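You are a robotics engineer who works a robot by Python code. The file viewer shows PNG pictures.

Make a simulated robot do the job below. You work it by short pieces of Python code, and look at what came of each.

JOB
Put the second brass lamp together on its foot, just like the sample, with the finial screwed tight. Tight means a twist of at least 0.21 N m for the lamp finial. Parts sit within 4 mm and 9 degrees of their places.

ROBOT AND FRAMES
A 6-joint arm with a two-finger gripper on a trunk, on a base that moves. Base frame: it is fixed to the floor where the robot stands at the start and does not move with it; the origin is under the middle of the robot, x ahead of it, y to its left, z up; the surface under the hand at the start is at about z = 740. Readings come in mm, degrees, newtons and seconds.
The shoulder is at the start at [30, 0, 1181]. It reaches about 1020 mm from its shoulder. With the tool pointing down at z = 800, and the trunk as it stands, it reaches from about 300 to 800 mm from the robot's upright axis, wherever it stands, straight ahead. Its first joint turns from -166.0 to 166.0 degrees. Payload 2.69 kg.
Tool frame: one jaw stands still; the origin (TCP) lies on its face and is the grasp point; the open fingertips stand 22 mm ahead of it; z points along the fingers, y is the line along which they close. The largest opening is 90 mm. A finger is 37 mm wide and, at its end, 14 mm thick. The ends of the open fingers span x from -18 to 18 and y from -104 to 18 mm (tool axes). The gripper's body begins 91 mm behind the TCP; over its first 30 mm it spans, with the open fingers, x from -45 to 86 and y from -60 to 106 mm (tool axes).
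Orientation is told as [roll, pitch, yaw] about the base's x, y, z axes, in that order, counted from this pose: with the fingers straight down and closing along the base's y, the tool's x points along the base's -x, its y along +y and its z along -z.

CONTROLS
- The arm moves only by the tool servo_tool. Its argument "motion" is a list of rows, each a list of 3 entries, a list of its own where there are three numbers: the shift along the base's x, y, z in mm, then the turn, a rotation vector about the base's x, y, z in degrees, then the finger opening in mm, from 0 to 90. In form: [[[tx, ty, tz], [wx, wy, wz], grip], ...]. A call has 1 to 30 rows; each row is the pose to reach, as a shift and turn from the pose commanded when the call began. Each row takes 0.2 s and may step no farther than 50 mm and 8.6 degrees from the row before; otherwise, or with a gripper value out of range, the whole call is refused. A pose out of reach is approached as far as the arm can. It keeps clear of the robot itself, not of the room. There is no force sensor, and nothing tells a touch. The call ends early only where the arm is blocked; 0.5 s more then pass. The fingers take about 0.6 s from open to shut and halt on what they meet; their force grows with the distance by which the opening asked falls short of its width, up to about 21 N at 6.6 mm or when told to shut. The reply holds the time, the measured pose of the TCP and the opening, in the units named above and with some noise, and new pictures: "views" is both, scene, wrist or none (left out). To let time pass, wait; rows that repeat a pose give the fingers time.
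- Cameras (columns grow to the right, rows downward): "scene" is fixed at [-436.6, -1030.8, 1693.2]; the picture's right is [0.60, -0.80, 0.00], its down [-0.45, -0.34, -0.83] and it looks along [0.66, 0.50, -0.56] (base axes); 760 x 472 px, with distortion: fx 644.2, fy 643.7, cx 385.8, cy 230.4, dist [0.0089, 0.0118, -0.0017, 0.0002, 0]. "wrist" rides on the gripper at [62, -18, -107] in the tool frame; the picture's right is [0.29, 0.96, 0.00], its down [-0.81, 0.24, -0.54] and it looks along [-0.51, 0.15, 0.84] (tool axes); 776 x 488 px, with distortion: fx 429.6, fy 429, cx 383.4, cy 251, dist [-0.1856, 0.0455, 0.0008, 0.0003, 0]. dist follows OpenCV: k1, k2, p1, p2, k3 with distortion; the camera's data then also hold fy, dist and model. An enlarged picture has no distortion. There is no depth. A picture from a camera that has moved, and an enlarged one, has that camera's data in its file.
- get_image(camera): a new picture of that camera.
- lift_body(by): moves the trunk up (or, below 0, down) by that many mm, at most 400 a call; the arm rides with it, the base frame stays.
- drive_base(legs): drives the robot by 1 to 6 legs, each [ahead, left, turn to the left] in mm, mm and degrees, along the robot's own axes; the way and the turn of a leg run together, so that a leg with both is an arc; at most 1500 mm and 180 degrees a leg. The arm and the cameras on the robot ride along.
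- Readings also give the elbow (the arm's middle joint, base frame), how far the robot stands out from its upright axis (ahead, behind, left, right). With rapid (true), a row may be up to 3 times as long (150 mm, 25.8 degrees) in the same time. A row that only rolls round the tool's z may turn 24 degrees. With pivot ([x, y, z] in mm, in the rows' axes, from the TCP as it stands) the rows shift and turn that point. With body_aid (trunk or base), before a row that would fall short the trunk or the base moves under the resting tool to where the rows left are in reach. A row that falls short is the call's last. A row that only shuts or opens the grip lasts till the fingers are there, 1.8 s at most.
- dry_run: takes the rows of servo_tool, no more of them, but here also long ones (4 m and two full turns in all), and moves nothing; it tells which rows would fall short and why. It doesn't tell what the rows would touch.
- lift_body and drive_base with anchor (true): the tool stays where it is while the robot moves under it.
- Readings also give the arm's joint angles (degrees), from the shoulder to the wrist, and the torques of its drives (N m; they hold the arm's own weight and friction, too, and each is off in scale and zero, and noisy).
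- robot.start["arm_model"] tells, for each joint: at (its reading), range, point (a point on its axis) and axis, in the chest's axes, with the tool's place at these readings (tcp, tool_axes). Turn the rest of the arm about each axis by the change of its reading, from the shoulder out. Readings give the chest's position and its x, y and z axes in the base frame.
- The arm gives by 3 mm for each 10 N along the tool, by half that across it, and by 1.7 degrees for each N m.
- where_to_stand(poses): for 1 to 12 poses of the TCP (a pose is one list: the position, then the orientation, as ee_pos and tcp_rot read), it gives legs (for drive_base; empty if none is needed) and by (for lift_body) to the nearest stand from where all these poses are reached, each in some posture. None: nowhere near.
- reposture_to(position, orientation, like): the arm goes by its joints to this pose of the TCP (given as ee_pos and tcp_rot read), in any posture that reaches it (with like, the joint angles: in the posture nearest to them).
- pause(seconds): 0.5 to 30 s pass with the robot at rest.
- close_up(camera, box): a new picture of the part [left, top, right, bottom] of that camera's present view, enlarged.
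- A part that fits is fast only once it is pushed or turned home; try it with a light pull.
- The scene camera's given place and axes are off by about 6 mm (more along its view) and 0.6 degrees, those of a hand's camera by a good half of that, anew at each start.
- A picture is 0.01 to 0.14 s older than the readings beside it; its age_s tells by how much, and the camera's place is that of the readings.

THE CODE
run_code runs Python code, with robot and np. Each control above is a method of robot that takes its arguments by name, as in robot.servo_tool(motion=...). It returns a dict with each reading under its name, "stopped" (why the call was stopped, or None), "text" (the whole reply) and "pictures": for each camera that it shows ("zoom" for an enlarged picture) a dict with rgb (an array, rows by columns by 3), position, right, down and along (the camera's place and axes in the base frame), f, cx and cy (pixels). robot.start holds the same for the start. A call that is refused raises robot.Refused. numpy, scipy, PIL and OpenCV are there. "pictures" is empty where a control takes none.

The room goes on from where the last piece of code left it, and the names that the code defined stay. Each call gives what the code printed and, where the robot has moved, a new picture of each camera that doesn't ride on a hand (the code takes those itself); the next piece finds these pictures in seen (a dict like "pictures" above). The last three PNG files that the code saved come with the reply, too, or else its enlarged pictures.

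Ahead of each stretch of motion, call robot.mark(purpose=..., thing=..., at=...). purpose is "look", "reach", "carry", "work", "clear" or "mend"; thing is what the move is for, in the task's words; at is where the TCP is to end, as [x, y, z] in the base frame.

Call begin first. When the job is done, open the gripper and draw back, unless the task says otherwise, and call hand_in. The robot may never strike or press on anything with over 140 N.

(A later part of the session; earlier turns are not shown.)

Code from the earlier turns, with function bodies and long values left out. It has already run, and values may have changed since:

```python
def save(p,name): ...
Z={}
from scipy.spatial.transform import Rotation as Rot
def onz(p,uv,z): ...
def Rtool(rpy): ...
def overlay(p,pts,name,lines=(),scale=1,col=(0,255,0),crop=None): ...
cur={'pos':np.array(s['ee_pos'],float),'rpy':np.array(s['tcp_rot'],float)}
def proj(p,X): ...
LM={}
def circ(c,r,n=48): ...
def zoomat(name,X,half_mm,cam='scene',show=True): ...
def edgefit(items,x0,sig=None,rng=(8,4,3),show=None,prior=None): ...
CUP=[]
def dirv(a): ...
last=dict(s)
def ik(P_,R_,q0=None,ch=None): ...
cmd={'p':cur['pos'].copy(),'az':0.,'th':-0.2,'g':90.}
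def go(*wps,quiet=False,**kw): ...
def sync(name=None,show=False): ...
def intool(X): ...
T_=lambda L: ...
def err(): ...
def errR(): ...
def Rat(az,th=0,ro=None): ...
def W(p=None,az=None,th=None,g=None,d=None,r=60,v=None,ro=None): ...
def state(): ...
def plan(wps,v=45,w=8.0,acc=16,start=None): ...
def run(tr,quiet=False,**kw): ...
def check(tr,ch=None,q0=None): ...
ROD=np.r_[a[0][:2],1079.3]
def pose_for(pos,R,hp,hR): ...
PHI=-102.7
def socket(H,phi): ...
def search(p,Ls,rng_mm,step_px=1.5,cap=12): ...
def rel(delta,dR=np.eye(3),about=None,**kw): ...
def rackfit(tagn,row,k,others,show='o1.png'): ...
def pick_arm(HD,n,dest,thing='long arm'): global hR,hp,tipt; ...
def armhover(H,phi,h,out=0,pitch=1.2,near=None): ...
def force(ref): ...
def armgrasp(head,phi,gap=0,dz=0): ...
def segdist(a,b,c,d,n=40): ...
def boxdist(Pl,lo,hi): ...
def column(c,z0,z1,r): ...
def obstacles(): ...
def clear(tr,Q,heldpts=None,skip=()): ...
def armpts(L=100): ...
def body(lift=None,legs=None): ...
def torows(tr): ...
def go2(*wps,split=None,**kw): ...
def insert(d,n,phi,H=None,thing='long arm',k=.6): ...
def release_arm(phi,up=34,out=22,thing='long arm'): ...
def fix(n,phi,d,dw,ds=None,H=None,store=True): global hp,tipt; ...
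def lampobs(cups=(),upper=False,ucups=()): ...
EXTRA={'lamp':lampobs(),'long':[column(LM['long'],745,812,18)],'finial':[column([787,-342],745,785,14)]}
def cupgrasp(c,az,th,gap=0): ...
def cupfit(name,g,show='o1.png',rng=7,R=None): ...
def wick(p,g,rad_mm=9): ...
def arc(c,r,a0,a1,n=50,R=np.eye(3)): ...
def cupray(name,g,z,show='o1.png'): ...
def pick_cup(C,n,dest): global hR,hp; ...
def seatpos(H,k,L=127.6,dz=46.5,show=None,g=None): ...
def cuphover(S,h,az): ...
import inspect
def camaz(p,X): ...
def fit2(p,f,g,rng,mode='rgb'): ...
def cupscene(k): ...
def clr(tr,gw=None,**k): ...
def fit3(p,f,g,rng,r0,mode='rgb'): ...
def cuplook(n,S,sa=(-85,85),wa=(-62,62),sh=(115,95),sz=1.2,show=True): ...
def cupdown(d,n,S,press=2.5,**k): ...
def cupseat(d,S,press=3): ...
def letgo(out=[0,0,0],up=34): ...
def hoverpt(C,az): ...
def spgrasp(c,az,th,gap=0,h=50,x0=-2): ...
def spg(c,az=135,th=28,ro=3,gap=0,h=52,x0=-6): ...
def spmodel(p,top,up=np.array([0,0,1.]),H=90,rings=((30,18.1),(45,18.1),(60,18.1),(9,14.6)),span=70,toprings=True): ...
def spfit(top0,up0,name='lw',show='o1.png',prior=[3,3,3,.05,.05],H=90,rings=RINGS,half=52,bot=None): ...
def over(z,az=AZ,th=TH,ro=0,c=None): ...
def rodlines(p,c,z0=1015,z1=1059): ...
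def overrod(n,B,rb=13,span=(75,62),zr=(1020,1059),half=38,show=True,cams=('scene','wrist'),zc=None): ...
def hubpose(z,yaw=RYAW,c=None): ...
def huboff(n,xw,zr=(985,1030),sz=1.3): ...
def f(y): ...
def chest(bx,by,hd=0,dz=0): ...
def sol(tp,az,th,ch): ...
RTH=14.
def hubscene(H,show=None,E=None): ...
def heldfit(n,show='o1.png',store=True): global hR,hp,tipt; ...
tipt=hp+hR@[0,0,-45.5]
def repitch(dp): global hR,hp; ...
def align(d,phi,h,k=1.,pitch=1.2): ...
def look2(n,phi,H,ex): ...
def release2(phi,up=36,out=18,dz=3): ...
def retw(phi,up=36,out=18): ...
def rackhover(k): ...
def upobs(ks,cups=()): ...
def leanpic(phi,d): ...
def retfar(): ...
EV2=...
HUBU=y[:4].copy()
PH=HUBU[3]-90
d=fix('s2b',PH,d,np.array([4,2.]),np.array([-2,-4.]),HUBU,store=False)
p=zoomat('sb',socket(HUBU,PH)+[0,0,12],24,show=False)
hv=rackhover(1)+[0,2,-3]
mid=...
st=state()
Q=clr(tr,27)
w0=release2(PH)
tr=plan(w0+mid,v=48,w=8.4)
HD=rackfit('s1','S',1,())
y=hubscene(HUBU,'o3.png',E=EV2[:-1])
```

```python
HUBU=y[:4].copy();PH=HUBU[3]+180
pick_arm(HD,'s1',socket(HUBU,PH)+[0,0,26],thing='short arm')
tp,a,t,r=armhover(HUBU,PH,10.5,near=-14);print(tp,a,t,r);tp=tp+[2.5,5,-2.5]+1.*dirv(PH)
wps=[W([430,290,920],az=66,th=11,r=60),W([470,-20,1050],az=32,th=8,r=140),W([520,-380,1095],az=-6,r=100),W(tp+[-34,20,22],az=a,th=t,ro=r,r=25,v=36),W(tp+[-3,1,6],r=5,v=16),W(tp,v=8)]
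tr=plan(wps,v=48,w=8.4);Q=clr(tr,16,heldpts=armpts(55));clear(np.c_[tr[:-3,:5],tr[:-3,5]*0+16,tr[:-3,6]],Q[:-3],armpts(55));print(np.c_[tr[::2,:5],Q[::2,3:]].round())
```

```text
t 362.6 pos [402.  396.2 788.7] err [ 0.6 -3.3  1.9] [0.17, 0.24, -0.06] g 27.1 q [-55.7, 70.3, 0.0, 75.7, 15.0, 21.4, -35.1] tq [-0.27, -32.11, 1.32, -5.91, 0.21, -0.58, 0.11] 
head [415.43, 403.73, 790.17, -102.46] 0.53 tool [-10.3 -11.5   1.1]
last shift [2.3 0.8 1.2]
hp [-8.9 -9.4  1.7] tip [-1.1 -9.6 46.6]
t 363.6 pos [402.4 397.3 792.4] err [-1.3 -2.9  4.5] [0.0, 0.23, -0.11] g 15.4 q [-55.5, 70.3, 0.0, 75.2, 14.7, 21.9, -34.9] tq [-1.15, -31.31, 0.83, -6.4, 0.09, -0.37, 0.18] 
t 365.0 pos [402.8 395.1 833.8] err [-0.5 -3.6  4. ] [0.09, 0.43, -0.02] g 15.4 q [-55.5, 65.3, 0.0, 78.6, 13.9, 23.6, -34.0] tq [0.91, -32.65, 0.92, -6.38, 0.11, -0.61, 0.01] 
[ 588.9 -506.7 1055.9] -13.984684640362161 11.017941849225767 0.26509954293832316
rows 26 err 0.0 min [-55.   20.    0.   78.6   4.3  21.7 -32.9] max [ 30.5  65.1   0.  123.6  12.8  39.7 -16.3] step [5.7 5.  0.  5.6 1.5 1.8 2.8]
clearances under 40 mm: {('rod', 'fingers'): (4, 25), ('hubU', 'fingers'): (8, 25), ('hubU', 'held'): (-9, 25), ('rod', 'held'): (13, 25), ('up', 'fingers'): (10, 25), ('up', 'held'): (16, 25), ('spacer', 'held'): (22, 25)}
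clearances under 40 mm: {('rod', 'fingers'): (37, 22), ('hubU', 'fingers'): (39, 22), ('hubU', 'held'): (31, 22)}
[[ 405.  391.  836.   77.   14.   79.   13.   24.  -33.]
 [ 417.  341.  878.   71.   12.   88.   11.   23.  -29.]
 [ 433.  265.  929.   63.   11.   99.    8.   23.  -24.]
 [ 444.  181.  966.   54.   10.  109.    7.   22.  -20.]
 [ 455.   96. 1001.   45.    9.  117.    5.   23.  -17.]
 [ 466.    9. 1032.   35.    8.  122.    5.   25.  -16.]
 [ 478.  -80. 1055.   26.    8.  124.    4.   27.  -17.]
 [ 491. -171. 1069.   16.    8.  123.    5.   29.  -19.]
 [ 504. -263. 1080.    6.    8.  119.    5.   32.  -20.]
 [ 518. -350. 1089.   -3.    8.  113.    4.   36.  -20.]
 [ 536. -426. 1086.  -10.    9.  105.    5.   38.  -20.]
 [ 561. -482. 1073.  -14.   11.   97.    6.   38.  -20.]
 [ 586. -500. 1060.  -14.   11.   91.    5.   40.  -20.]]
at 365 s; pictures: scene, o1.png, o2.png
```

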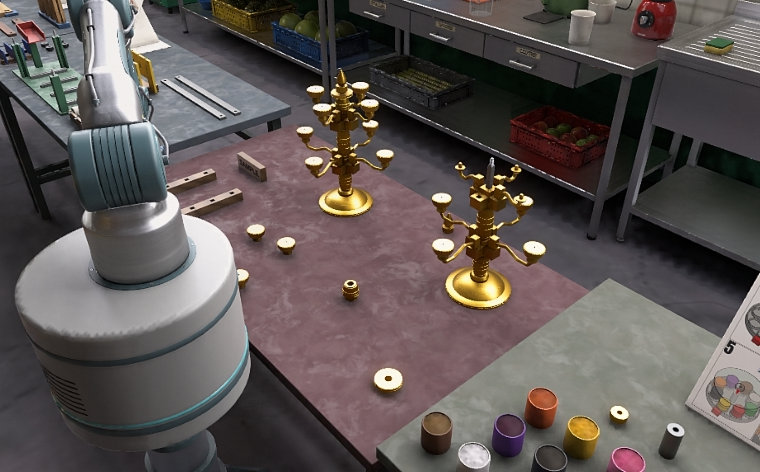

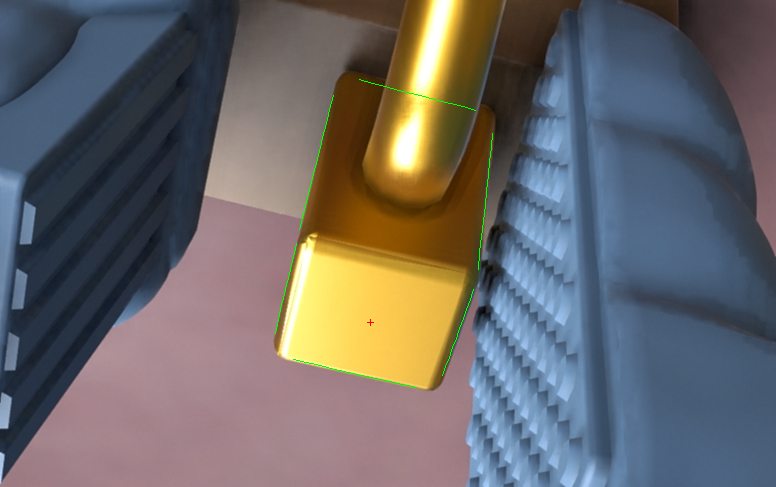

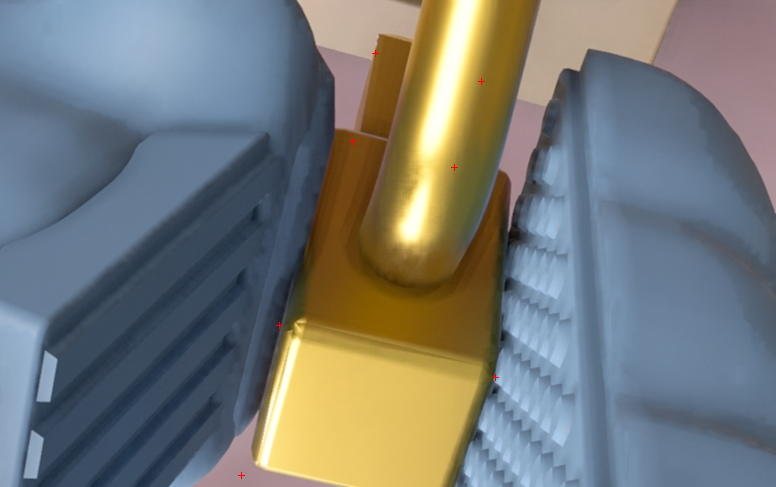

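```python
run(tr);sync()
EX=np.array([1.5,2,0.5]);d=look2('s1',PH,HUBU,EX);leanpic(PH,d)
```

```text
t 371.4 pos [ 588.3 -505.4 1058.8] err [-2.1 -4.   5.5] [0.28, -0.28, -0.16] g 15.4 q [30.6, 38.5, 0.0, 91.5, 5.9, 39.3, -20.6] tq [-0.55, -27.53, 0.84, -7.63, 0.23, -0.58, 0.09] 
tip-socket [-1.9 -0.6 12.9] radial/tangential [ 1.7  1.  12.9] arm turn [-0.3  1.4 -0.2]
at 371 s; pictures: scene, o2.png, o3.png, o1.png
```

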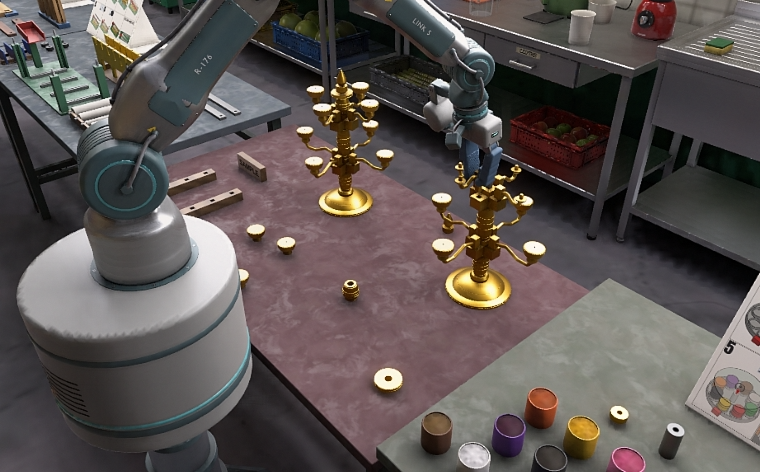

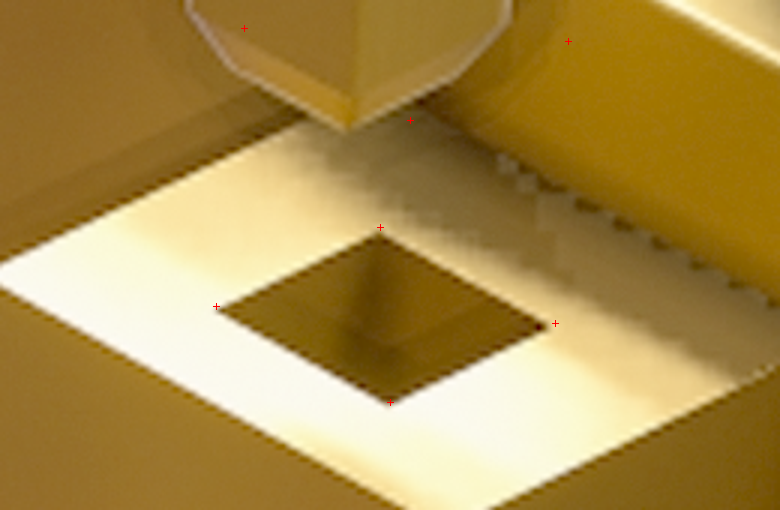

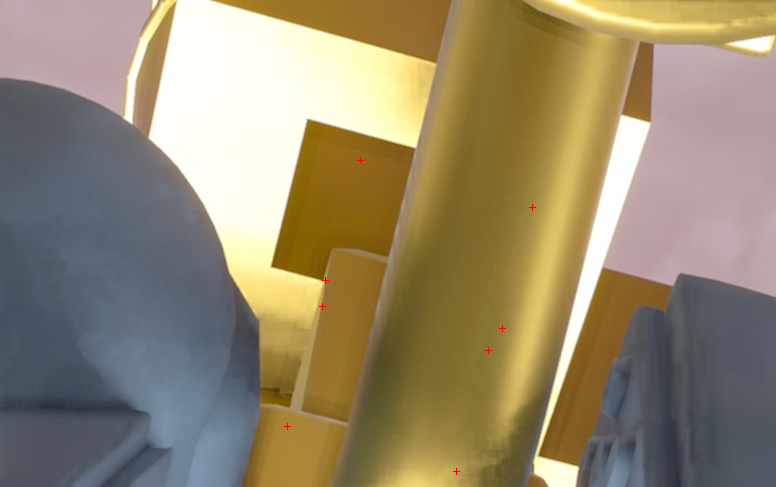

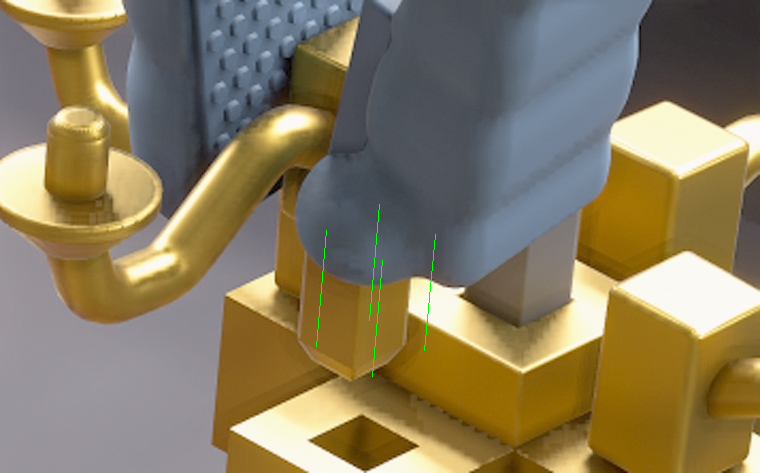

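```python
d=fix('s1',PH,d,np.array([59,10.]),np.array([-55,-24.]),HUBU,store=False)
EX=T_(tipt)-socket(HUBU,PH)-d;print(EX)
align(d,PH,5,k=.8);d=look2('s1b',PH,HUBU,EX)
```

```text
corr [ 0.7  3.3 -0.4] res [-0.3  0.3 -0.4  0.2] -> radial/tangential/height [ 1.7 -2.3 12.6]
[ 0.8 -1.3  0.9]
turn [-0.3  0.3  0.2]
t 372.2 pos [ 590.4 -507.3 1050.4] err [-1.1 -3.9  4.6] [0.64, -0.53, -0.3] g 15.4 q [30.7, 39.5, 0.0, 91.3, 6.0, 38.6, -20.9] tq [-0.17, -27.44, 1.04, -7.59, -0.09, -0.45, 0.08] 
tip-socket [0.9 0.9 4.1] radial/tangential [-0.7 -1.1  4.1] arm turn [-0.4  1.4 -0.1]
at 372 s; pictures: scene, o2.png, o3.png
```

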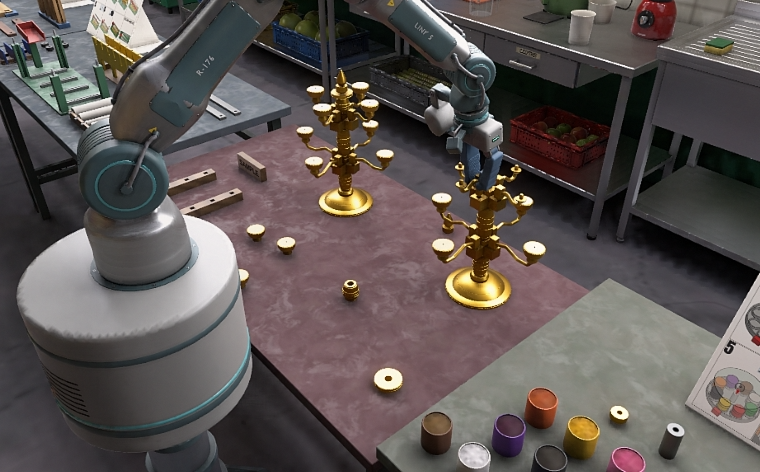

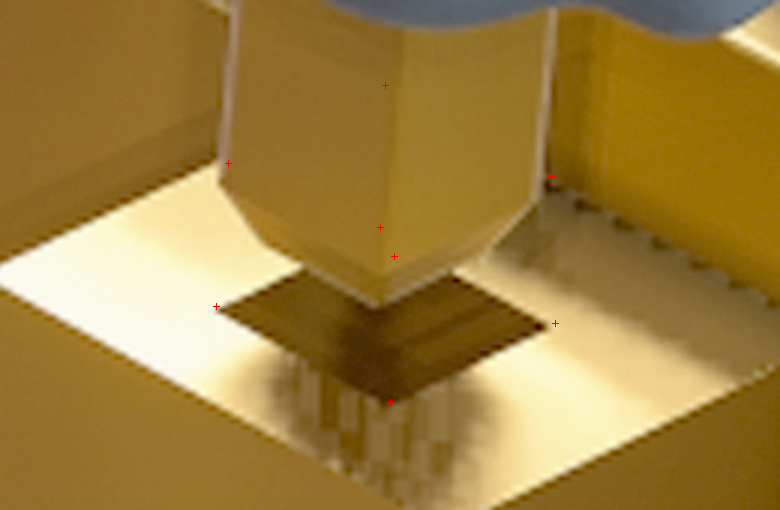

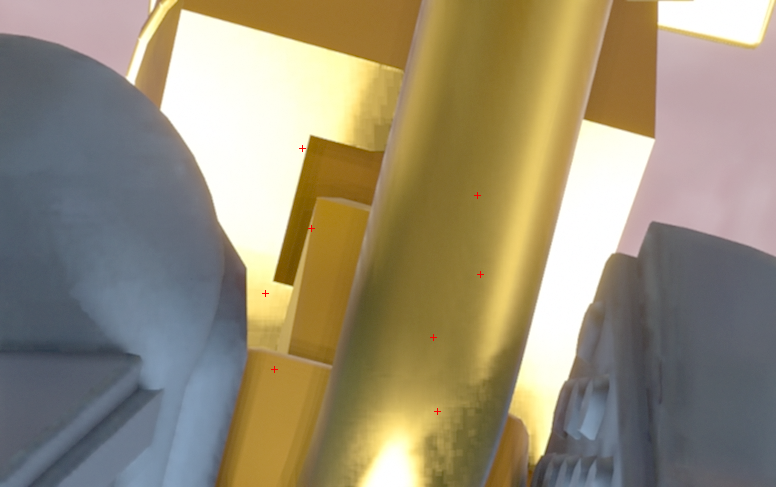

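```python
d=fix('s1b',PH,d,np.array([-1,-19.]),np.array([-7,16.]),HUBU,store=False)
assert np.hypot(*d[:2])<1.6
insert(d,'s1',PH,HUBU,thing='short arm',k=.6);sync()
p=zoomat('sb',socket(HUBU,PH)+[0,0,12],24,show=False);save(p,'o2.png')
```

```text
corr [-1.  -0.1 -0.3] res [-0.3  0.3 -0.5  0.2] -> radial/tangential/height [ 0.3 -0.8  3.8]
t 373.2 pos [ 590.7 -507.6 1040.4] err [-0.8 -3.7  4.4] [0.6, -0.55, -0.24] g 15.4 q [30.8, 40.3, 0.0, 91.4, 6.3, 37.6, -21.3] tq [1.19, -26.81, 0.85, -7.83, 0.01, -0.58, 0.0] 
force 0.9867354659239888
t 374.3 pos [ 590.5 -508.1 1023.3] err [-1.  -4.2  7.3] [-0.1, -0.68, -0.21] g 15.4 q [30.6, 41.6, 0.0, 92.0, 5.7, 35.3, -21.0] tq [1.55, -20.56, 0.9, -4.59, -0.17, 0.14, 0.02] 
force 10.762695225408212 depth 26.0
at 374 s; pictures: scene, ws1.png, o2.png
```

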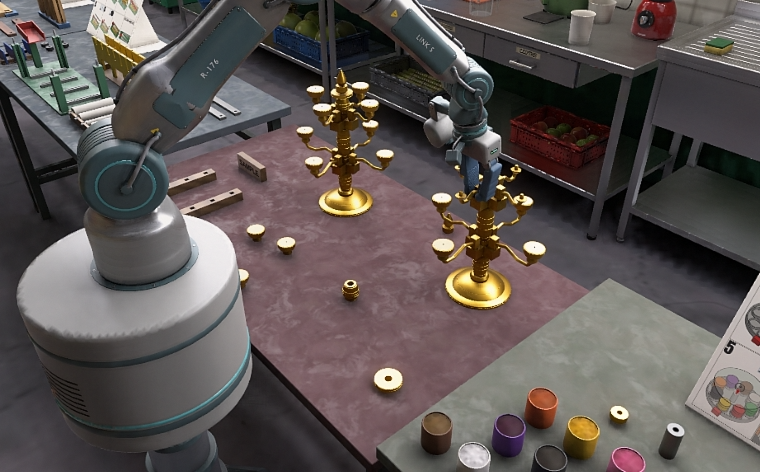

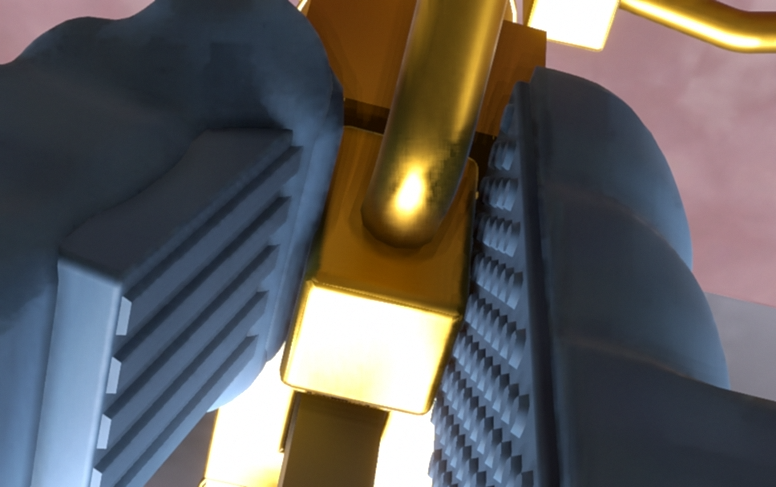

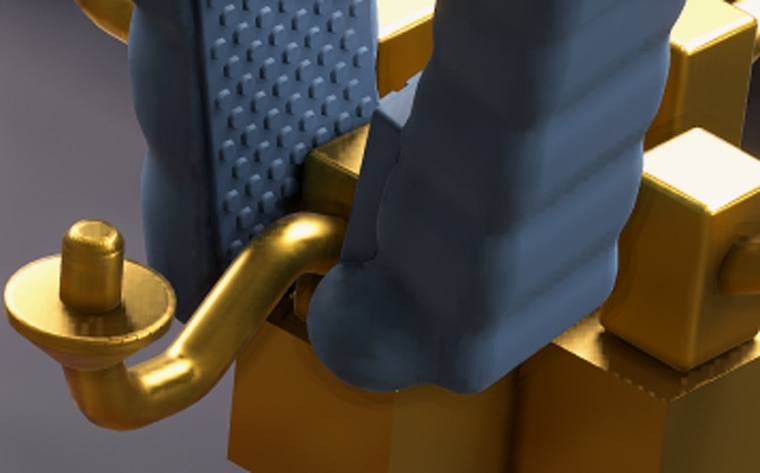

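```python
for bx,by,dz in ((-3,-188,30),(-3,-188,-50),(-3,-188,-110),(-60,-260,-60),(-70,-330,-60)):
    ch=chest(bx,by,0,dz);out=[]
    for nm,tp,az,th in (('short',[425,-290,776],0,0),('disc',[290,-500,763],-40,0),('rod',[624,-505,1125],0,0),('c0',[350,85,773],70,18),('c1',[445,40,773],70,18),('c2',[450,-60,773],70,18),('c3',[285,-70,773],90,18),('c3b',[285,-70,773],40,5),('farcup',[695,-522,1075],20,18),('fin',[787,-328,763],0,0)):
        q,e=sol(tp,az,th,ch);out.append('%s %d/%d/%d/%d e%d'%(nm,q[3],q[4],q[5],q[6],e))
    print(bx,by,dz,' | '.join(out))
zoomat('samp_top',[733,-44,1065],62);zoomat('short_s',[425,-309,760],32);zoomat('fin_s',[787,-342,768],36)
```

```text
-3 -188 30 short 120/-8/0/-5 e0 | disc 120/7/-1/-17 e0 | rod 67/0/67/-27 e0 | c0 126/-25/-24/-10 e0 | c1 117/-51/-16/4 e0 | c2 120/-56/-18/-4 e0 | c3 140/145/32/-229 e0 | c3b 141/-3/-28/-13 e0 | farcup 64/17/53/-59 e0 | fin 11/0/66/-10 e10
-3 -188 -50 short 125/0/7/-13 e0 | disc 125/-1/5/-8 e0 | rod 60/0/77/-27 e0 | c0 132/-34/-18/-1 e0 | c1 122/-71/-13/24 e0 | c2 126/-75/-16/15 e0 | c3 147/136/26/-219 e0 | c3b 148/-4/-19/-12 e0 | farcup 59/15/62/-56 e0 | fin 17/0/71/-10 e0
-3 -188 -110 short 127/0/14/-13 e0 | disc 128/0/12/-9 e0 | rod 52/0/86/-27 e0 | c0 135/-51/-13/16 e0 | c1 125/-97/-13/51 e0 | c2 128/81/15/-140 e0 | c3 151/120/20/-201 e0 | c3b 151/-8/-10/-7 e0 | farcup 52/14/69/-54 e0 | fin 28/0/69/-10 e0
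-60 -260 -60 short 118/0/14/-3 e0 | disc 127/-1/5/4 e0 | rod 51/0/82/-20 e0 | c0 118/-71/-9/40 e0 | c1 108/64/13/-104 e0 | c2 114/-106/-15/54 e0 | c3 137/119/19/-189 e0 | c3b 136/-9/-5/0 e0 | farcup 51/13/64/-47 e0 | fin 11/0/68/-4 e28
-70 -330 -60 short 116/0/15/5 e0 | disc 132/-3/1/16 e0 | rod 55/0/80/-14 e0 | c0 108/-109/-8/85 e0 | c1 99/45/14/-79 e0 | c2 108/62/14/-106 e0 | c3 131/-66/-17/6 e0 | c3b 128/8/1/-9 e0 | farcup 57/12/60/-42 e0 | fin 11/0/67/0 e33
at 374 s; pictures: samp_top.png, short_s.png, fin_s.png
```

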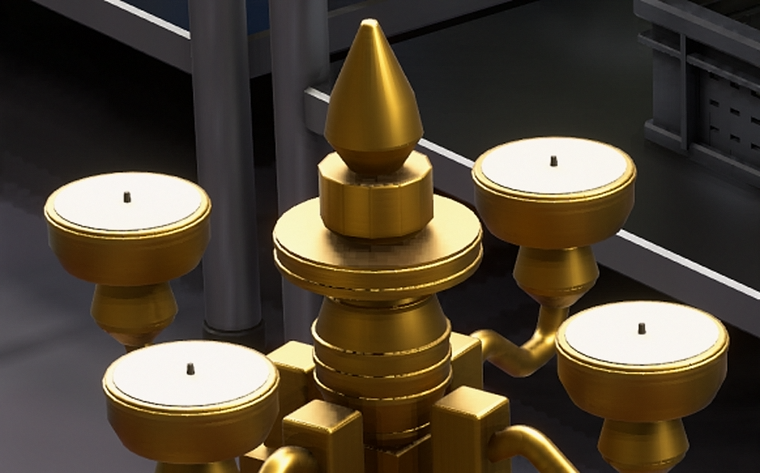

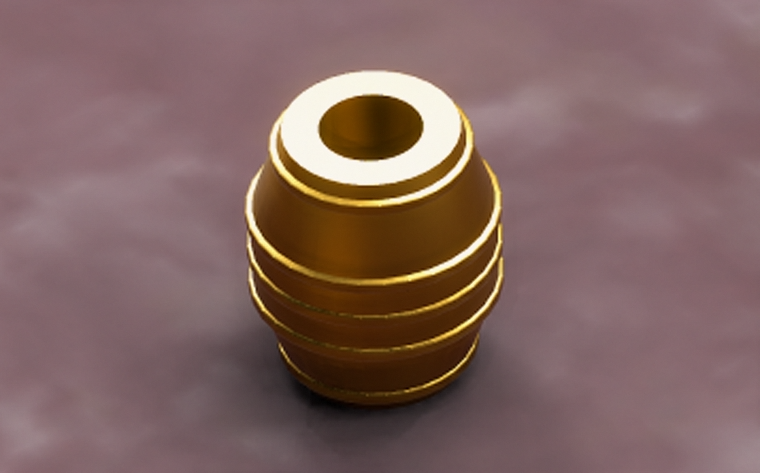

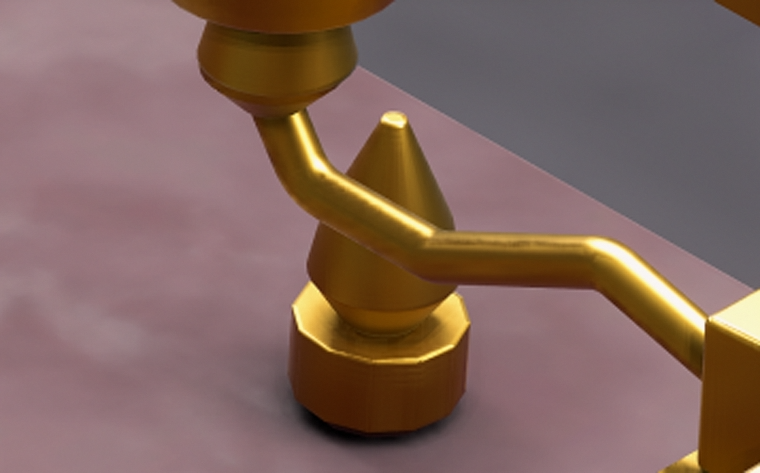

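```python
def solp(tp,az,th,ch,ro=0):
    rad=np.degrees(np.arctan2(tp[1]-ch[0][1],tp[0]-ch[0][0]-27));off=(az-rad+180)%360-180;best=None
    for q5 in (20,70,120):
        q,e=ik(np.array(tp),Rat(az,th,ro),np.array([-rad,40,0,120,q5*np.sign(off),25,-off-q5*np.sign(off)*.9]),ch)
        if e<1 and q[5]>0: return q
    return q*0
for dz in (-110,-150):
    ch=chest(-2.7,-188.5,0,dz);print('trunk',dz)
    for k in range(4):
        out=[]
        for az in (60,90,120,140,160):
            q=solp(cupgrasp(np.r_[CUP[k][:2],771.8],az,18),az,18,ch);out.append('%d: %d/%d/%d/%d'%(az,*q[3:]))
        print(' cup',k,' | '.join(out))
    for nm,c,off,z in (('short',[425,-309],19,776),('disc',[271.5,-525],28,763),('fin',[787,-342],15,763),('rodhover',ROD[:2],19,1135),('screw',ROD[:2],15,1095)):
        out=[]
        for az in (-100,-50,0,50,80):
            q=solp(np.r_[c,z]+off*dirv(az+90),az,0,ch);out.append('%d: %d/%d/%d/%d'%(az,*q[3:]))
        print(' ',nm,' | '.join(out))
    for k in range(4):
        S=HUBU[:3]+83*dirv(HUBU[3]+90*k)+[0,0,48];out=[]
        for az in (-10,20,55):
            q=solp(cupgrasp(S+[0,0,60],az,18),az,18,ch);out.append('%d: %d/%d/%d/%d'%(az,*q[3:]))
        print('  seat',k,' | '.join(out))
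```

```text
trunk -110
 cup 0 60: 137/149/13/-172 | 90: 134/99/15/-157 | 120: 129/57/21/-147 | 140: 124/38/27/-149 | 160: 119/25/32/-155
 cup 1 60: 127/102/10/-137 | 90: 123/62/19/-130 | 120: 116/37/29/-137 | 140: 111/26/36/-145 | 160: 106/16/41/-155
 cup 2 60: 131/99/13/-148 | 90: 126/58/21/-140 | 120: 118/33/30/-145 | 140: 114/22/36/-153 | 160: 109/12/40/-162
 cup 3 60: 156/153/28/-199 | 90: 151/120/20/-202 | 120: 145/72/17/-185 | 140: 141/44/19/-175 | 160: 137/24/22/-173
  short -100: 123/0/16/83 | -50: 125/0/15/35 | 0: 128/0/14/-13 | 50: 130/0/12/-65 | 80: 130/0/12/-96
  disc -100: 123/0/15/49 | -50: 127/0/12/0 | 0: 130/0/10/-50 | 50: 131/0/9/-104 | 80: 130/0/10/-135
  fin -100: 0/0/0/0 | -50: 0/0/0/0 | 0: 29/0/69/-10 | 50: 37/0/65/-60 | 80: 38/0/64/-91
  rodhover -100: 37/0/93/71 | -50: 43/0/90/22 | 0: 50/0/87/-27 | 50: 54/0/86/-78 | 80: 54/0/86/-109
  screw -100: 47/0/85/71 | -50: 51/0/83/22 | 0: 56/0/81/-28 | 50: 59/0/80/-78 | 80: 58/0/80/-109
  seat 0 -10: 56/5/62/-19 | 20: 52/14/70/-54 | 55: 31/17/90/-87
  seat 1 -10: 84/4/50/-14 | 20: 82/15/57/-52 | 55: 73/18/71/-89
  seat 2 -10: 97/8/47/-27 | 20: 94/17/55/-65 | 55: 85/19/70/-100
  seat 3 -10: 73/9/56/-30 | 20: 67/16/66/-65 | 55: 53/17/83/-99
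trunk -150
 cup 0 60: 138/130/9/-153 | 90: 135/79/15/-136 | 120: 129/47/24/-137 | 140: 125/33/31/-143 | 160: 120/22/36/-151
 cup 1 60: 128/76/10/-110 | 90: 124/51/21/-119 | 120: 117/33/32/-132 | 140: 111/24/39/-142 | 160: 106/15/45/-153
 cup 2 60: 132/78/14/-126 | 90: 127/48/24/-130 | 120: 119/29/34/-141 | 140: 114/20/40/-151 | 160: 110/11/44/-161
 cup 3 60: 157/143/21/-188 | 90: 153/99/18/-181 | 120: 146/55/20/-167 | 140: 142/34/24/-165 | 160: 138/20/27/-168
  short -100: 124/0/21/83 | -50: 125/0/20/35 | 0: 128/0/19/-13 | 50: 130/0/17/-65 | 80: 131/0/17/-96
  disc -100: 124/0/20/49 | -50: 128/0/17/0 | 0: 131/0/15/-50 | 50: 132/0/14/-104 | 80: 131/0/15/-136
  fin -100: 0/0/0/0 | -50: 11/0/81/39 | 0: 31/0/71/-10 | 50: 38/0/67/-60 | 80: 40/0/66/-91
  rodhover -100: 23/0/103/71 | -50: 33/0/99/22 | 0: 42/0/94/-27 | 50: 46/0/92/-78 | 80: 46/0/92/-109
  screw -100: 40/0/92/71 | -50: 44/0/90/22 | 0: 50/0/87/-28 | 50: 53/0/86/-78 | 80: 52/0/86/-109
  seat 0 -10: 51/5/68/-18 | 20: 45/14/76/-52 | 55: 11/18/103/-83
  seat 1 -10: 79/4/56/-13 | 20: 77/14/62/-50 | 55: 68/18/76/-87
  seat 2 -10: 93/8/52/-26 | 20: 90/16/61/-63 | 55: 81/18/75/-98
  seat 3 -10: 68/8/62/-29 | 20: 63/16/71/-64 | 55: 47/17/89/-97
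at 374 s; pictures: none, as the robot has not moved
```

```python
EXTRA['up']=upobs((0,1,2,3))
p=Z['short_s'];f=lambda x:[circ(np.r_[x[:2],782.],7.55),circ(np.r_[x[:2],782.],13)];e,sc=search(p,f([425,-309]),6);g=onz(p,proj(p,np.array([425,-309,782.])+e)[0],782.)
xs,r=edgefit([(p,f,'rgb')],g[:2],rng=(5,3));print(xs,r);SH=np.r_[xs,782.]
def shg(c,gap=0,h=36,az=-14): return np.array([c[0],c[1],c[2]-42+h])+(19.2+gap)*dirv(az+90)
hv=shg(SH,6)+[0,0,60]
mid=[W(hv+[30,-50,245],th=4,ro=0,g=50,r=60),W(hv+[0,3,215],az=-14,th=0)]
st=state();st[2]+=4;st[5]=27;tr=plan(retw(PH)+mid,v=42,start=st);Q=clr(tr,27);clear(tr[4:],Q[4:])
w0=release2(PH,dz=4);tr=plan(w0+mid,v=42)
robot.mark(purpose='reach',thing='short spacer',at=list(shg(SH)))
run(tr);body(lift=-180)
y=hubscene(HUBU,'o3.png',E=EV2[:-2])
```

```text
[ 424.  -309.9] 0.21269658568036348
rows 12 err 0.0 min [ 12.6  19.3   0.   91.5  -0.2  33.2 -19.7] max [ 30.3  41.6   0.  127.    4.7  39.9   1.6] step [3.2 3.6 0.  5.9 1.  1.3 3.6]
clearances under 40 mm: {('rod', 'fingers'): (4, 0), ('spacer', 'fingers'): (17, 0), ('hubU', 'fingers'): (-17, 0), ('up', 'fingers'): (-10, 0)}
clearances under 40 mm: {('up', 'fingers'): (21, 0)}
t 378.5 pos [ 427.3 -285.3 1056.4] err [-2.8 -2.9  5.4] [0.27, -0.47, 0.15] g 50.1 q [13.6, 18.4, 0.0, 127.7, 0.7, 33.3, -0.3] tq [0.63, -16.18, 1.15, -6.34, 0.01, -0.02, -0.04] 
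None [ 426.4 -286.7  877.4] [ 0.3 -0.5  0.2] [-2.6, -188.2, -0.1] [-0.6, -190.9, 1032.2] [13.6, 18.5, 0.0, 127.7, 0.7, 33.2, -0.3]
hub [623.2, -525.02, 975.87, -13.33, 0.07, -0.24] 0.47
at 381 s; pictures: scene, o3.png
```

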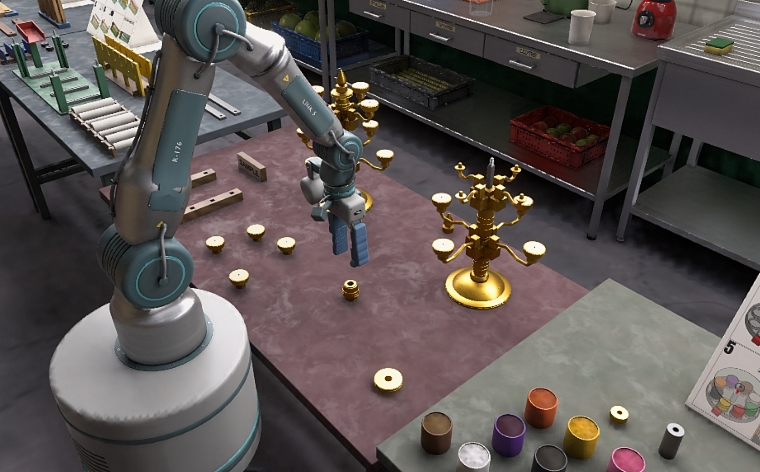

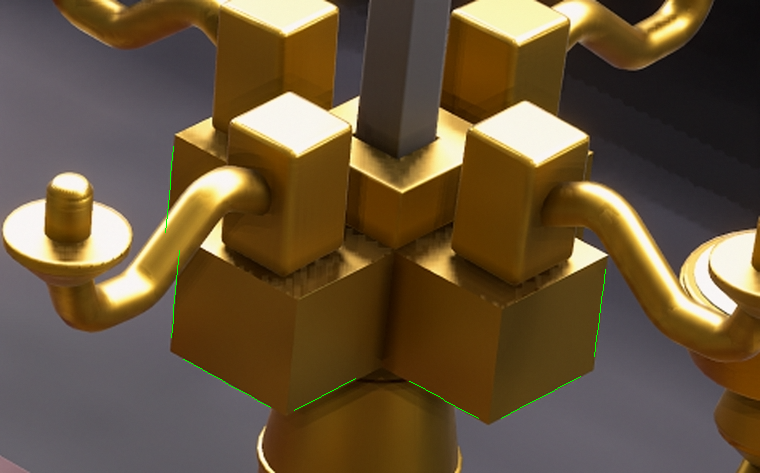

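```python
RS=((3.4,14.3),(14.7,18.1),(21,18.1),(27.3,18.1))
def shfit(g,show='o1.png',zp=1.5,half=30,rng=8):
    p=zoomat('shw',g-[0,0,10],half,'wrist',show=False);f=lambda x:spmodel(p,np.array(x[:3]),rings=RS[:3],span=60)+[circ(np.array(x[:3]),13)]
    e,sc=search(p,f(g),rng);x,r=edgefit([(p,f,'rgb')],onz(p,proj(p,g+e)[0],g[2]),rng=(6,4,2),prior=[3,3,zp]);print(x,round(r,2),'tool',intool(x))
    if show: overlay(p,[x],show,f(x))
    return x
sync('w1',True);x=shfit(SH+[0,0,1])
```

```text
[ 422.8 -310.6  783.1] 0.54 tool [ -1.5 -24.8  94.2]
at 381 s; pictures: w1.png, o1.png
```

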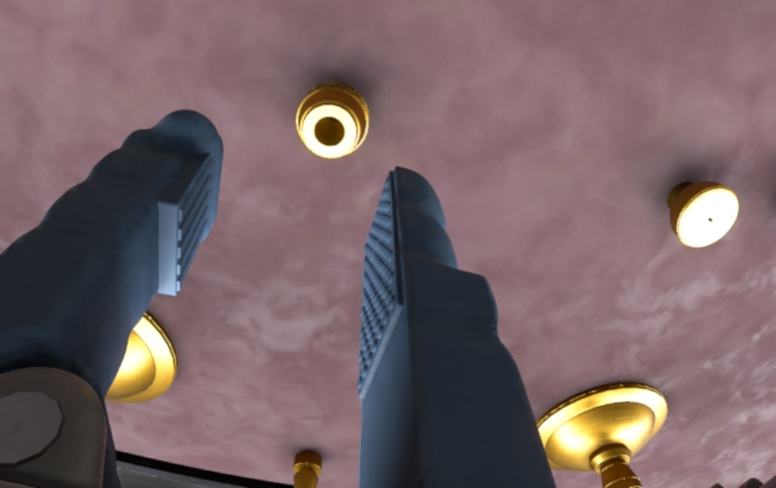

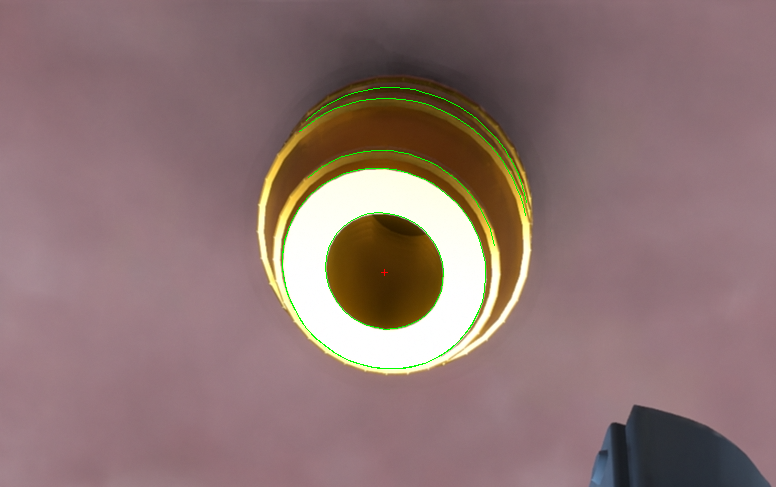

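```python
e=err();dR=Rot.from_rotvec(-errR()*.8,degrees=True).as_matrix()
w=rel(shg(x,4.5)-cur['pos']+[0,0,30],dR,r=10);tr=plan([w,W(d=[0,0,-24],v=12)],v=26);Q=check(tr);run(tr);sync()
x=shfit(x,None,rng=5);d=shg(x,.8)-cur['pos'];print(d);assert np.linalg.norm(d)<11
go(W(d=d),v=5);sync();x=shfit(x,'o1.png',rng=4);print(shg(x,0)-cur['pos'])
```

```text
rows 6 err 0.0 min [ 12.8  21.    0.  127.   -1.1  20.5   1.4] max [ 12.9  32.5   0.  127.5  -0.2  32.    2.5] step [0.  3.2 0.  0.3 0.3 3.2 0.4]
t 383.5 pos [ 426.9 -289.7  781.5] err [-4.4 -5.   3.8] [0.19, -0.43, -0.1] g 50.1 q [13.8, 31.1, 0.0, 128.6, 0.0, 20.0, 0.6] tq [-0.27, -19.07, 0.82, -4.83, 0.03, -0.13, 0.03] 
[ 422.1 -310.7  780.9] 0.51 tool [ -0.5 -21.5   0.6]
[ 0.  -1.6 -6.6]
t 384.2 pos [ 429.7 -290.2  776.4] err [-1.6 -3.9  5.3] [0.17, -0.43, -0.15] g 50.1 q [13.8, 32.3, 0.0, 128.2, 0.0, 19.3, 0.6] tq [-0.28, -19.69, 0.85, -4.16, -0.06, -0.14, 0.06] 
[ 422.8 -310.2  783.4] 0.57 tool [  1.7 -21.1  -7. ]
[-2.3 -1.3  1. ]
at 384 s; pictures: scene, o1.png
```

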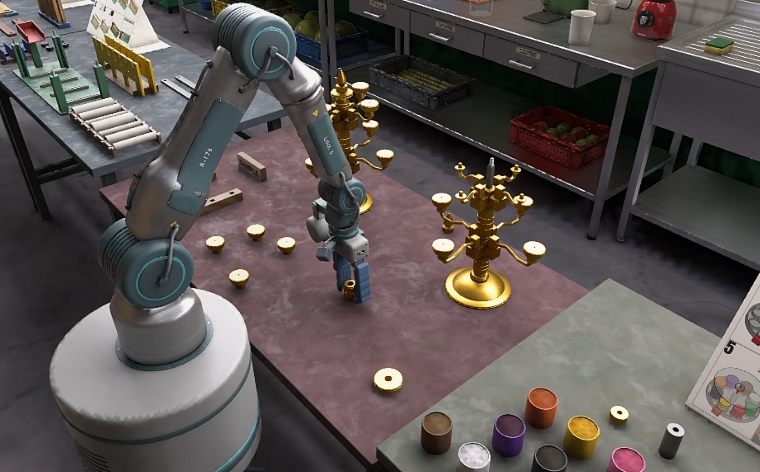

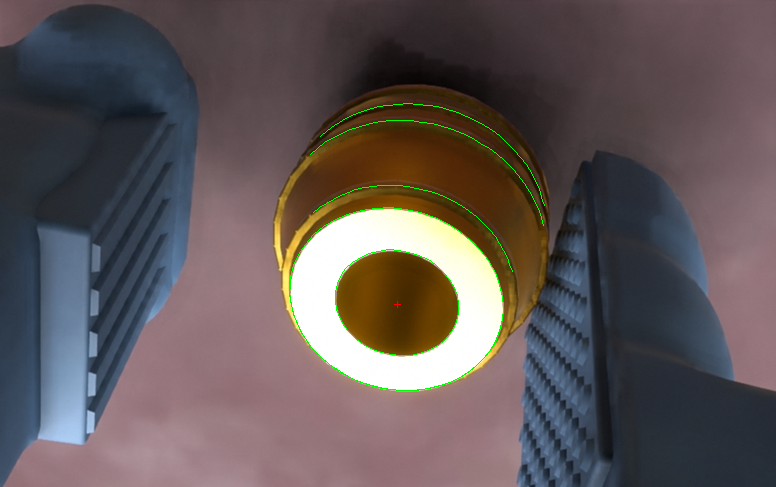

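```python
a=state();a[:3]+=[-.5,-1.2,.8];a[5]=42;b=a.copy();b[5]=0;run([a,b,b,b]);sync()
x=shfit(T_([1.5,-19.2,-6.3]),'o1.png',rng=3);hp=intool(x-[0,0,42]);hR=Rtool(cur['rpy']).T;print(hp)
tp,a,t,r=pose_for(np.r_[ROD[:2],1079.3+12],np.eye(3),hp,hR);print(tp,a,t,r);print(err(),errR(),cmd)
e=np.array([-2,-4,4.])
wps=[W(d=[0,0,60],r=40,v=25),W([470,-370,1090],r=130),W(tp-e+[-30,22,12],r=25,v=34),W(tp-e,v=12)]
tr=plan(wps,v=44);Q=clr(tr,36,heldpts=np.array([hp-[0,0,8]]));print(np.c_[tr[::2,:5],Q[::2,3:]].round())
```

```text
t 385.3 pos [ 428.5 -290.9  774.8] err [-2.3 -3.4  2.9] [0.3, -0.33, -0.14] g 35.1 q [14.0, 32.2, 0.0, 128.3, 0.3, 19.3, 0.1] tq [0.02, -21.03, 0.9, -4.38, -0.07, -0.07, 0.07] 
[ 422.5 -309.2  782. ] 0.49 tool [  1.4 -19.3  -7.2]
[  1.3 -19.3  34.8]
[ 630.1 -506.2 1126.1] -14.362255017780816 -0.12082177758736316 0.04277037504720037
[-2.3 -3.4  2.9] [ 0.3 -0.3 -0.1] {'p': array([ 430.9, -287.5,  771.9]), 'az': np.float64(-14.225562913941758), 'th': np.float64(-0.36776721249136657), 'g': np.float64(0.0), 'ro': np.float64(-0.32731609127132444)}
rows 18 err 0.0 min [ 13.2  12.4   0.   42.2  -1.1  21.  -12.8] max [ 27.   44.1   0.  127.5  -0.5  94.    2.1] step [1.4 5.1 0.  9.5 0.1 6.5 1.5]
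clearances under 40 mm: {('rod', 'fingers'): (14, 17), ('rod', 'held'): (2, 17)}
[[ 431. -288.  782.  -14.   -0.  127.   -1.   21.    2.]
 [ 432. -290.  832.  -14.   -0.  127.   -1.   28.    1.]
 [ 442. -311.  907.  -14.   -0.  122.   -1.   40.   -1.]
 [ 454. -337.  985.  -14.   -0.  114.   -1.   53.   -4.]
 [ 476. -367. 1054.  -14.   -0.  103.   -0.   65.   -7.]
 [ 514. -406. 1101.  -14.   -0.   88.   -0.   74.   -9.]
 [ 561. -446. 1120.  -14.   -0.   72.   -0.   81.  -11.]
 [ 605. -482. 1131.  -14.   -0.   54.   -0.   89.  -12.]
 [ 625. -497. 1125.  -14.   -0.   46.   -0.   93.  -13.]]
at 385 s; pictures: scene, o1.png
```

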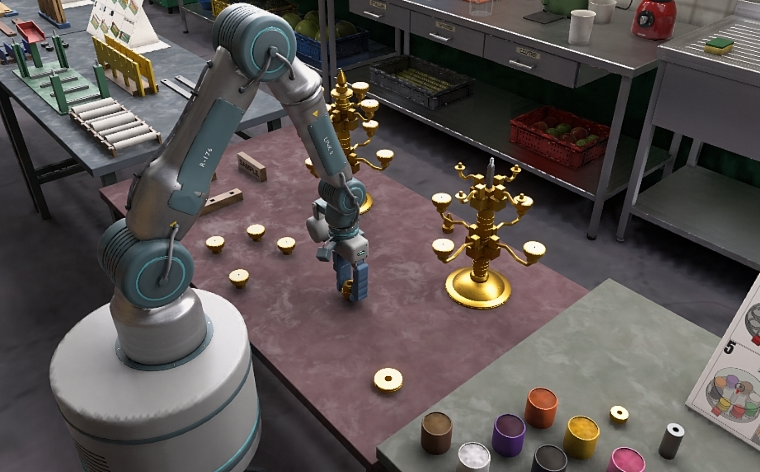

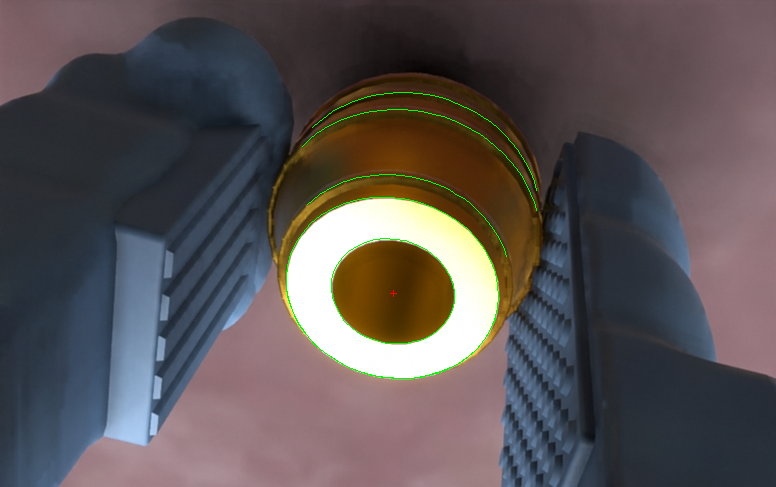

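```python
robot.mark(purpose='carry',thing='short spacer',at=list(tp-[0,0,80]))
run(tr);sync('w1',True);x=shfit(T_(hp-[0,0,42]),None,rng=3);hp=intool(x)+[0,0,42];B=T_(hp)
d=overrod('sh1',B,span=(70,60),zr=(1030,1055),half=44,zc=1075)
```

```text
t 390.1 pos [ 631.5 -505.8 1125.5] err [-0.6 -3.5  3.4] [0.32, -0.37, -0.15] g 35.1 q [27.5, 42.7, 0.0, 43.5, 0.1, 93.5, -13.1] tq [-0.81, -30.44, 1.4, -8.46, -0.12, -0.2, 0.05] 
[ 625.5 -524.1 1132.7] 0.57 tool [  1.3 -19.2  -7.2]
scene rod lateral 0.11 0.5 part [-0.6  1.7  0.8] 0.23 offset -1.76 along -64
wrist rod lateral 2.25 0.24 part [-0.1  1.3  0.1] 1.17 offset -4.4 along 255
part-rod [3.4 3.6] expected [ 1.4  0.5 11.4]
at 390 s; pictures: scene, w1.png, o1.png
```

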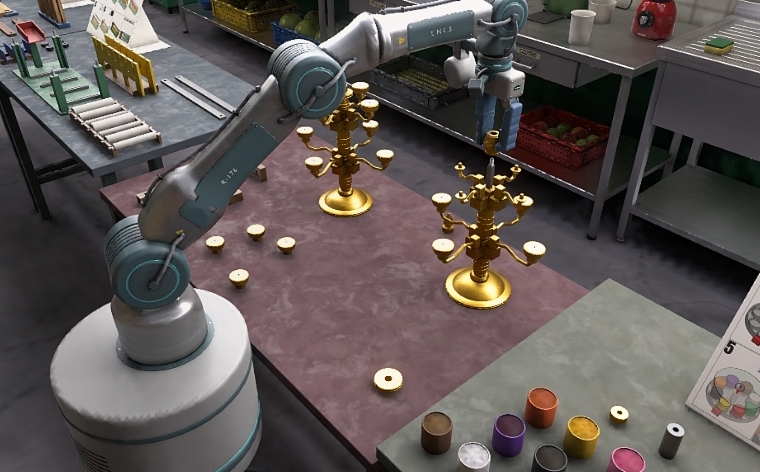

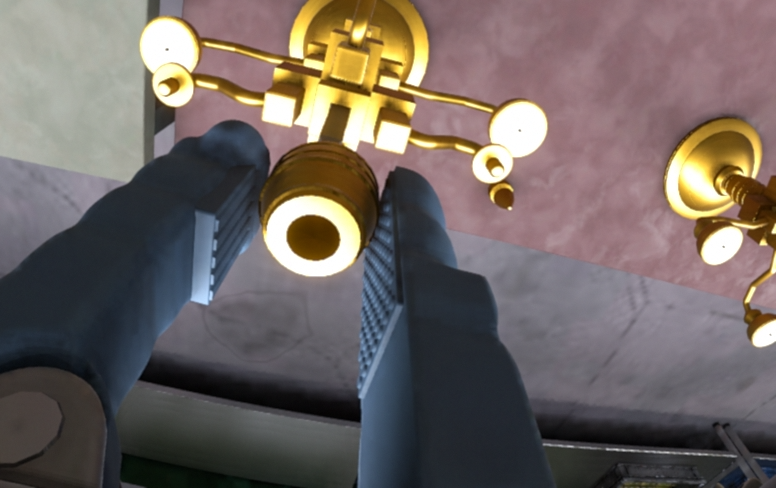

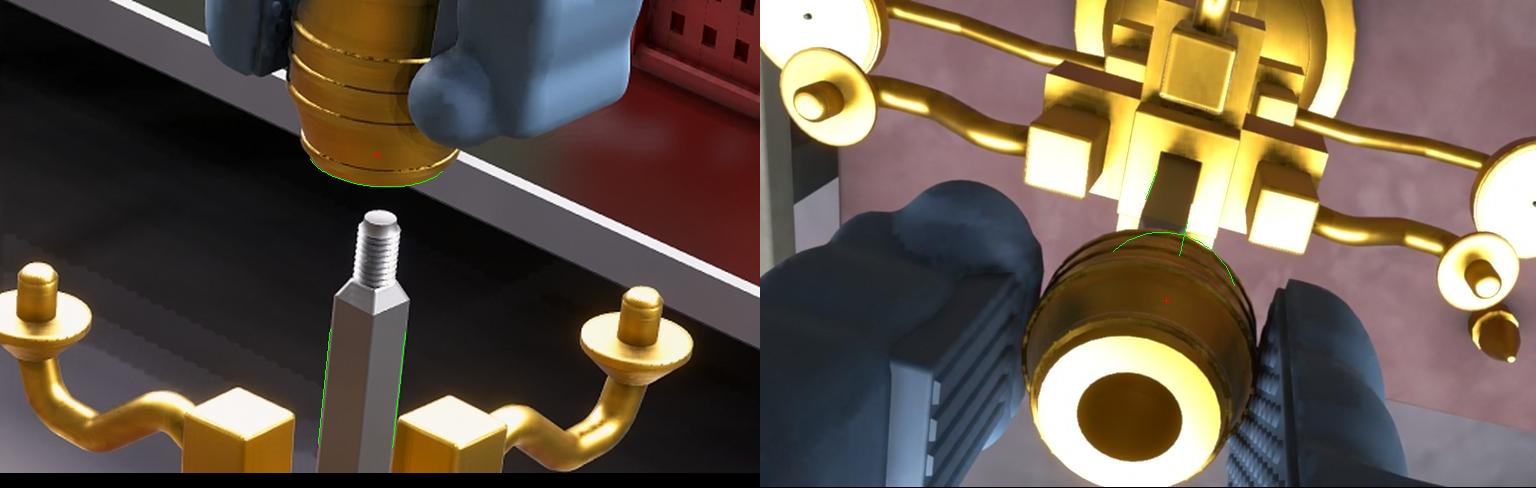

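```python
osrc=inspect.getsource(overrod).replace("b2=onz(p,proj(p,b)[0],B[2]);","b=B if cam=='wrist' else b;");exec(osrc)
ref=np.array(last['joint torques'])
go(W(d=[-1.4,-2.4,-7],r=3),W(d=[0,0,-14]),v=6);print(np.array(last['joint torques'])-ref);sync()
B=T_(hp);d=overrod('sh2',B,span=(70,60),zr=(1014,1034),half=44,zc=1060)
```

```text
t 391.2 pos [ 628.  -507.  1105.2] err [-2.8 -2.4  4.1] [0.45, -0.35, -0.09] g 35.1 q [27.8, 42.0, 0.0, 48.2, 0.1, 89.6, -13.4] tq [0.61, -30.1, 0.78, -9.15, -0.04, -0.01, 0.02] 
[ 1.4  0.3 -0.6 -0.7  0.1  0.2 -0. ]
scene rod lateral 0.31 0.51 part [0.4 0.2 0.7] 0.16 offset -0.6 along -64
wrist rod lateral 1.72 0.73 part [0. 0. 0.] 0.73 offset -0.54 along 256
part-rod [-0.2  0.6] expected [-2.1 -0.7 -9. ]
at 391 s; pictures: scene, o1.png
```

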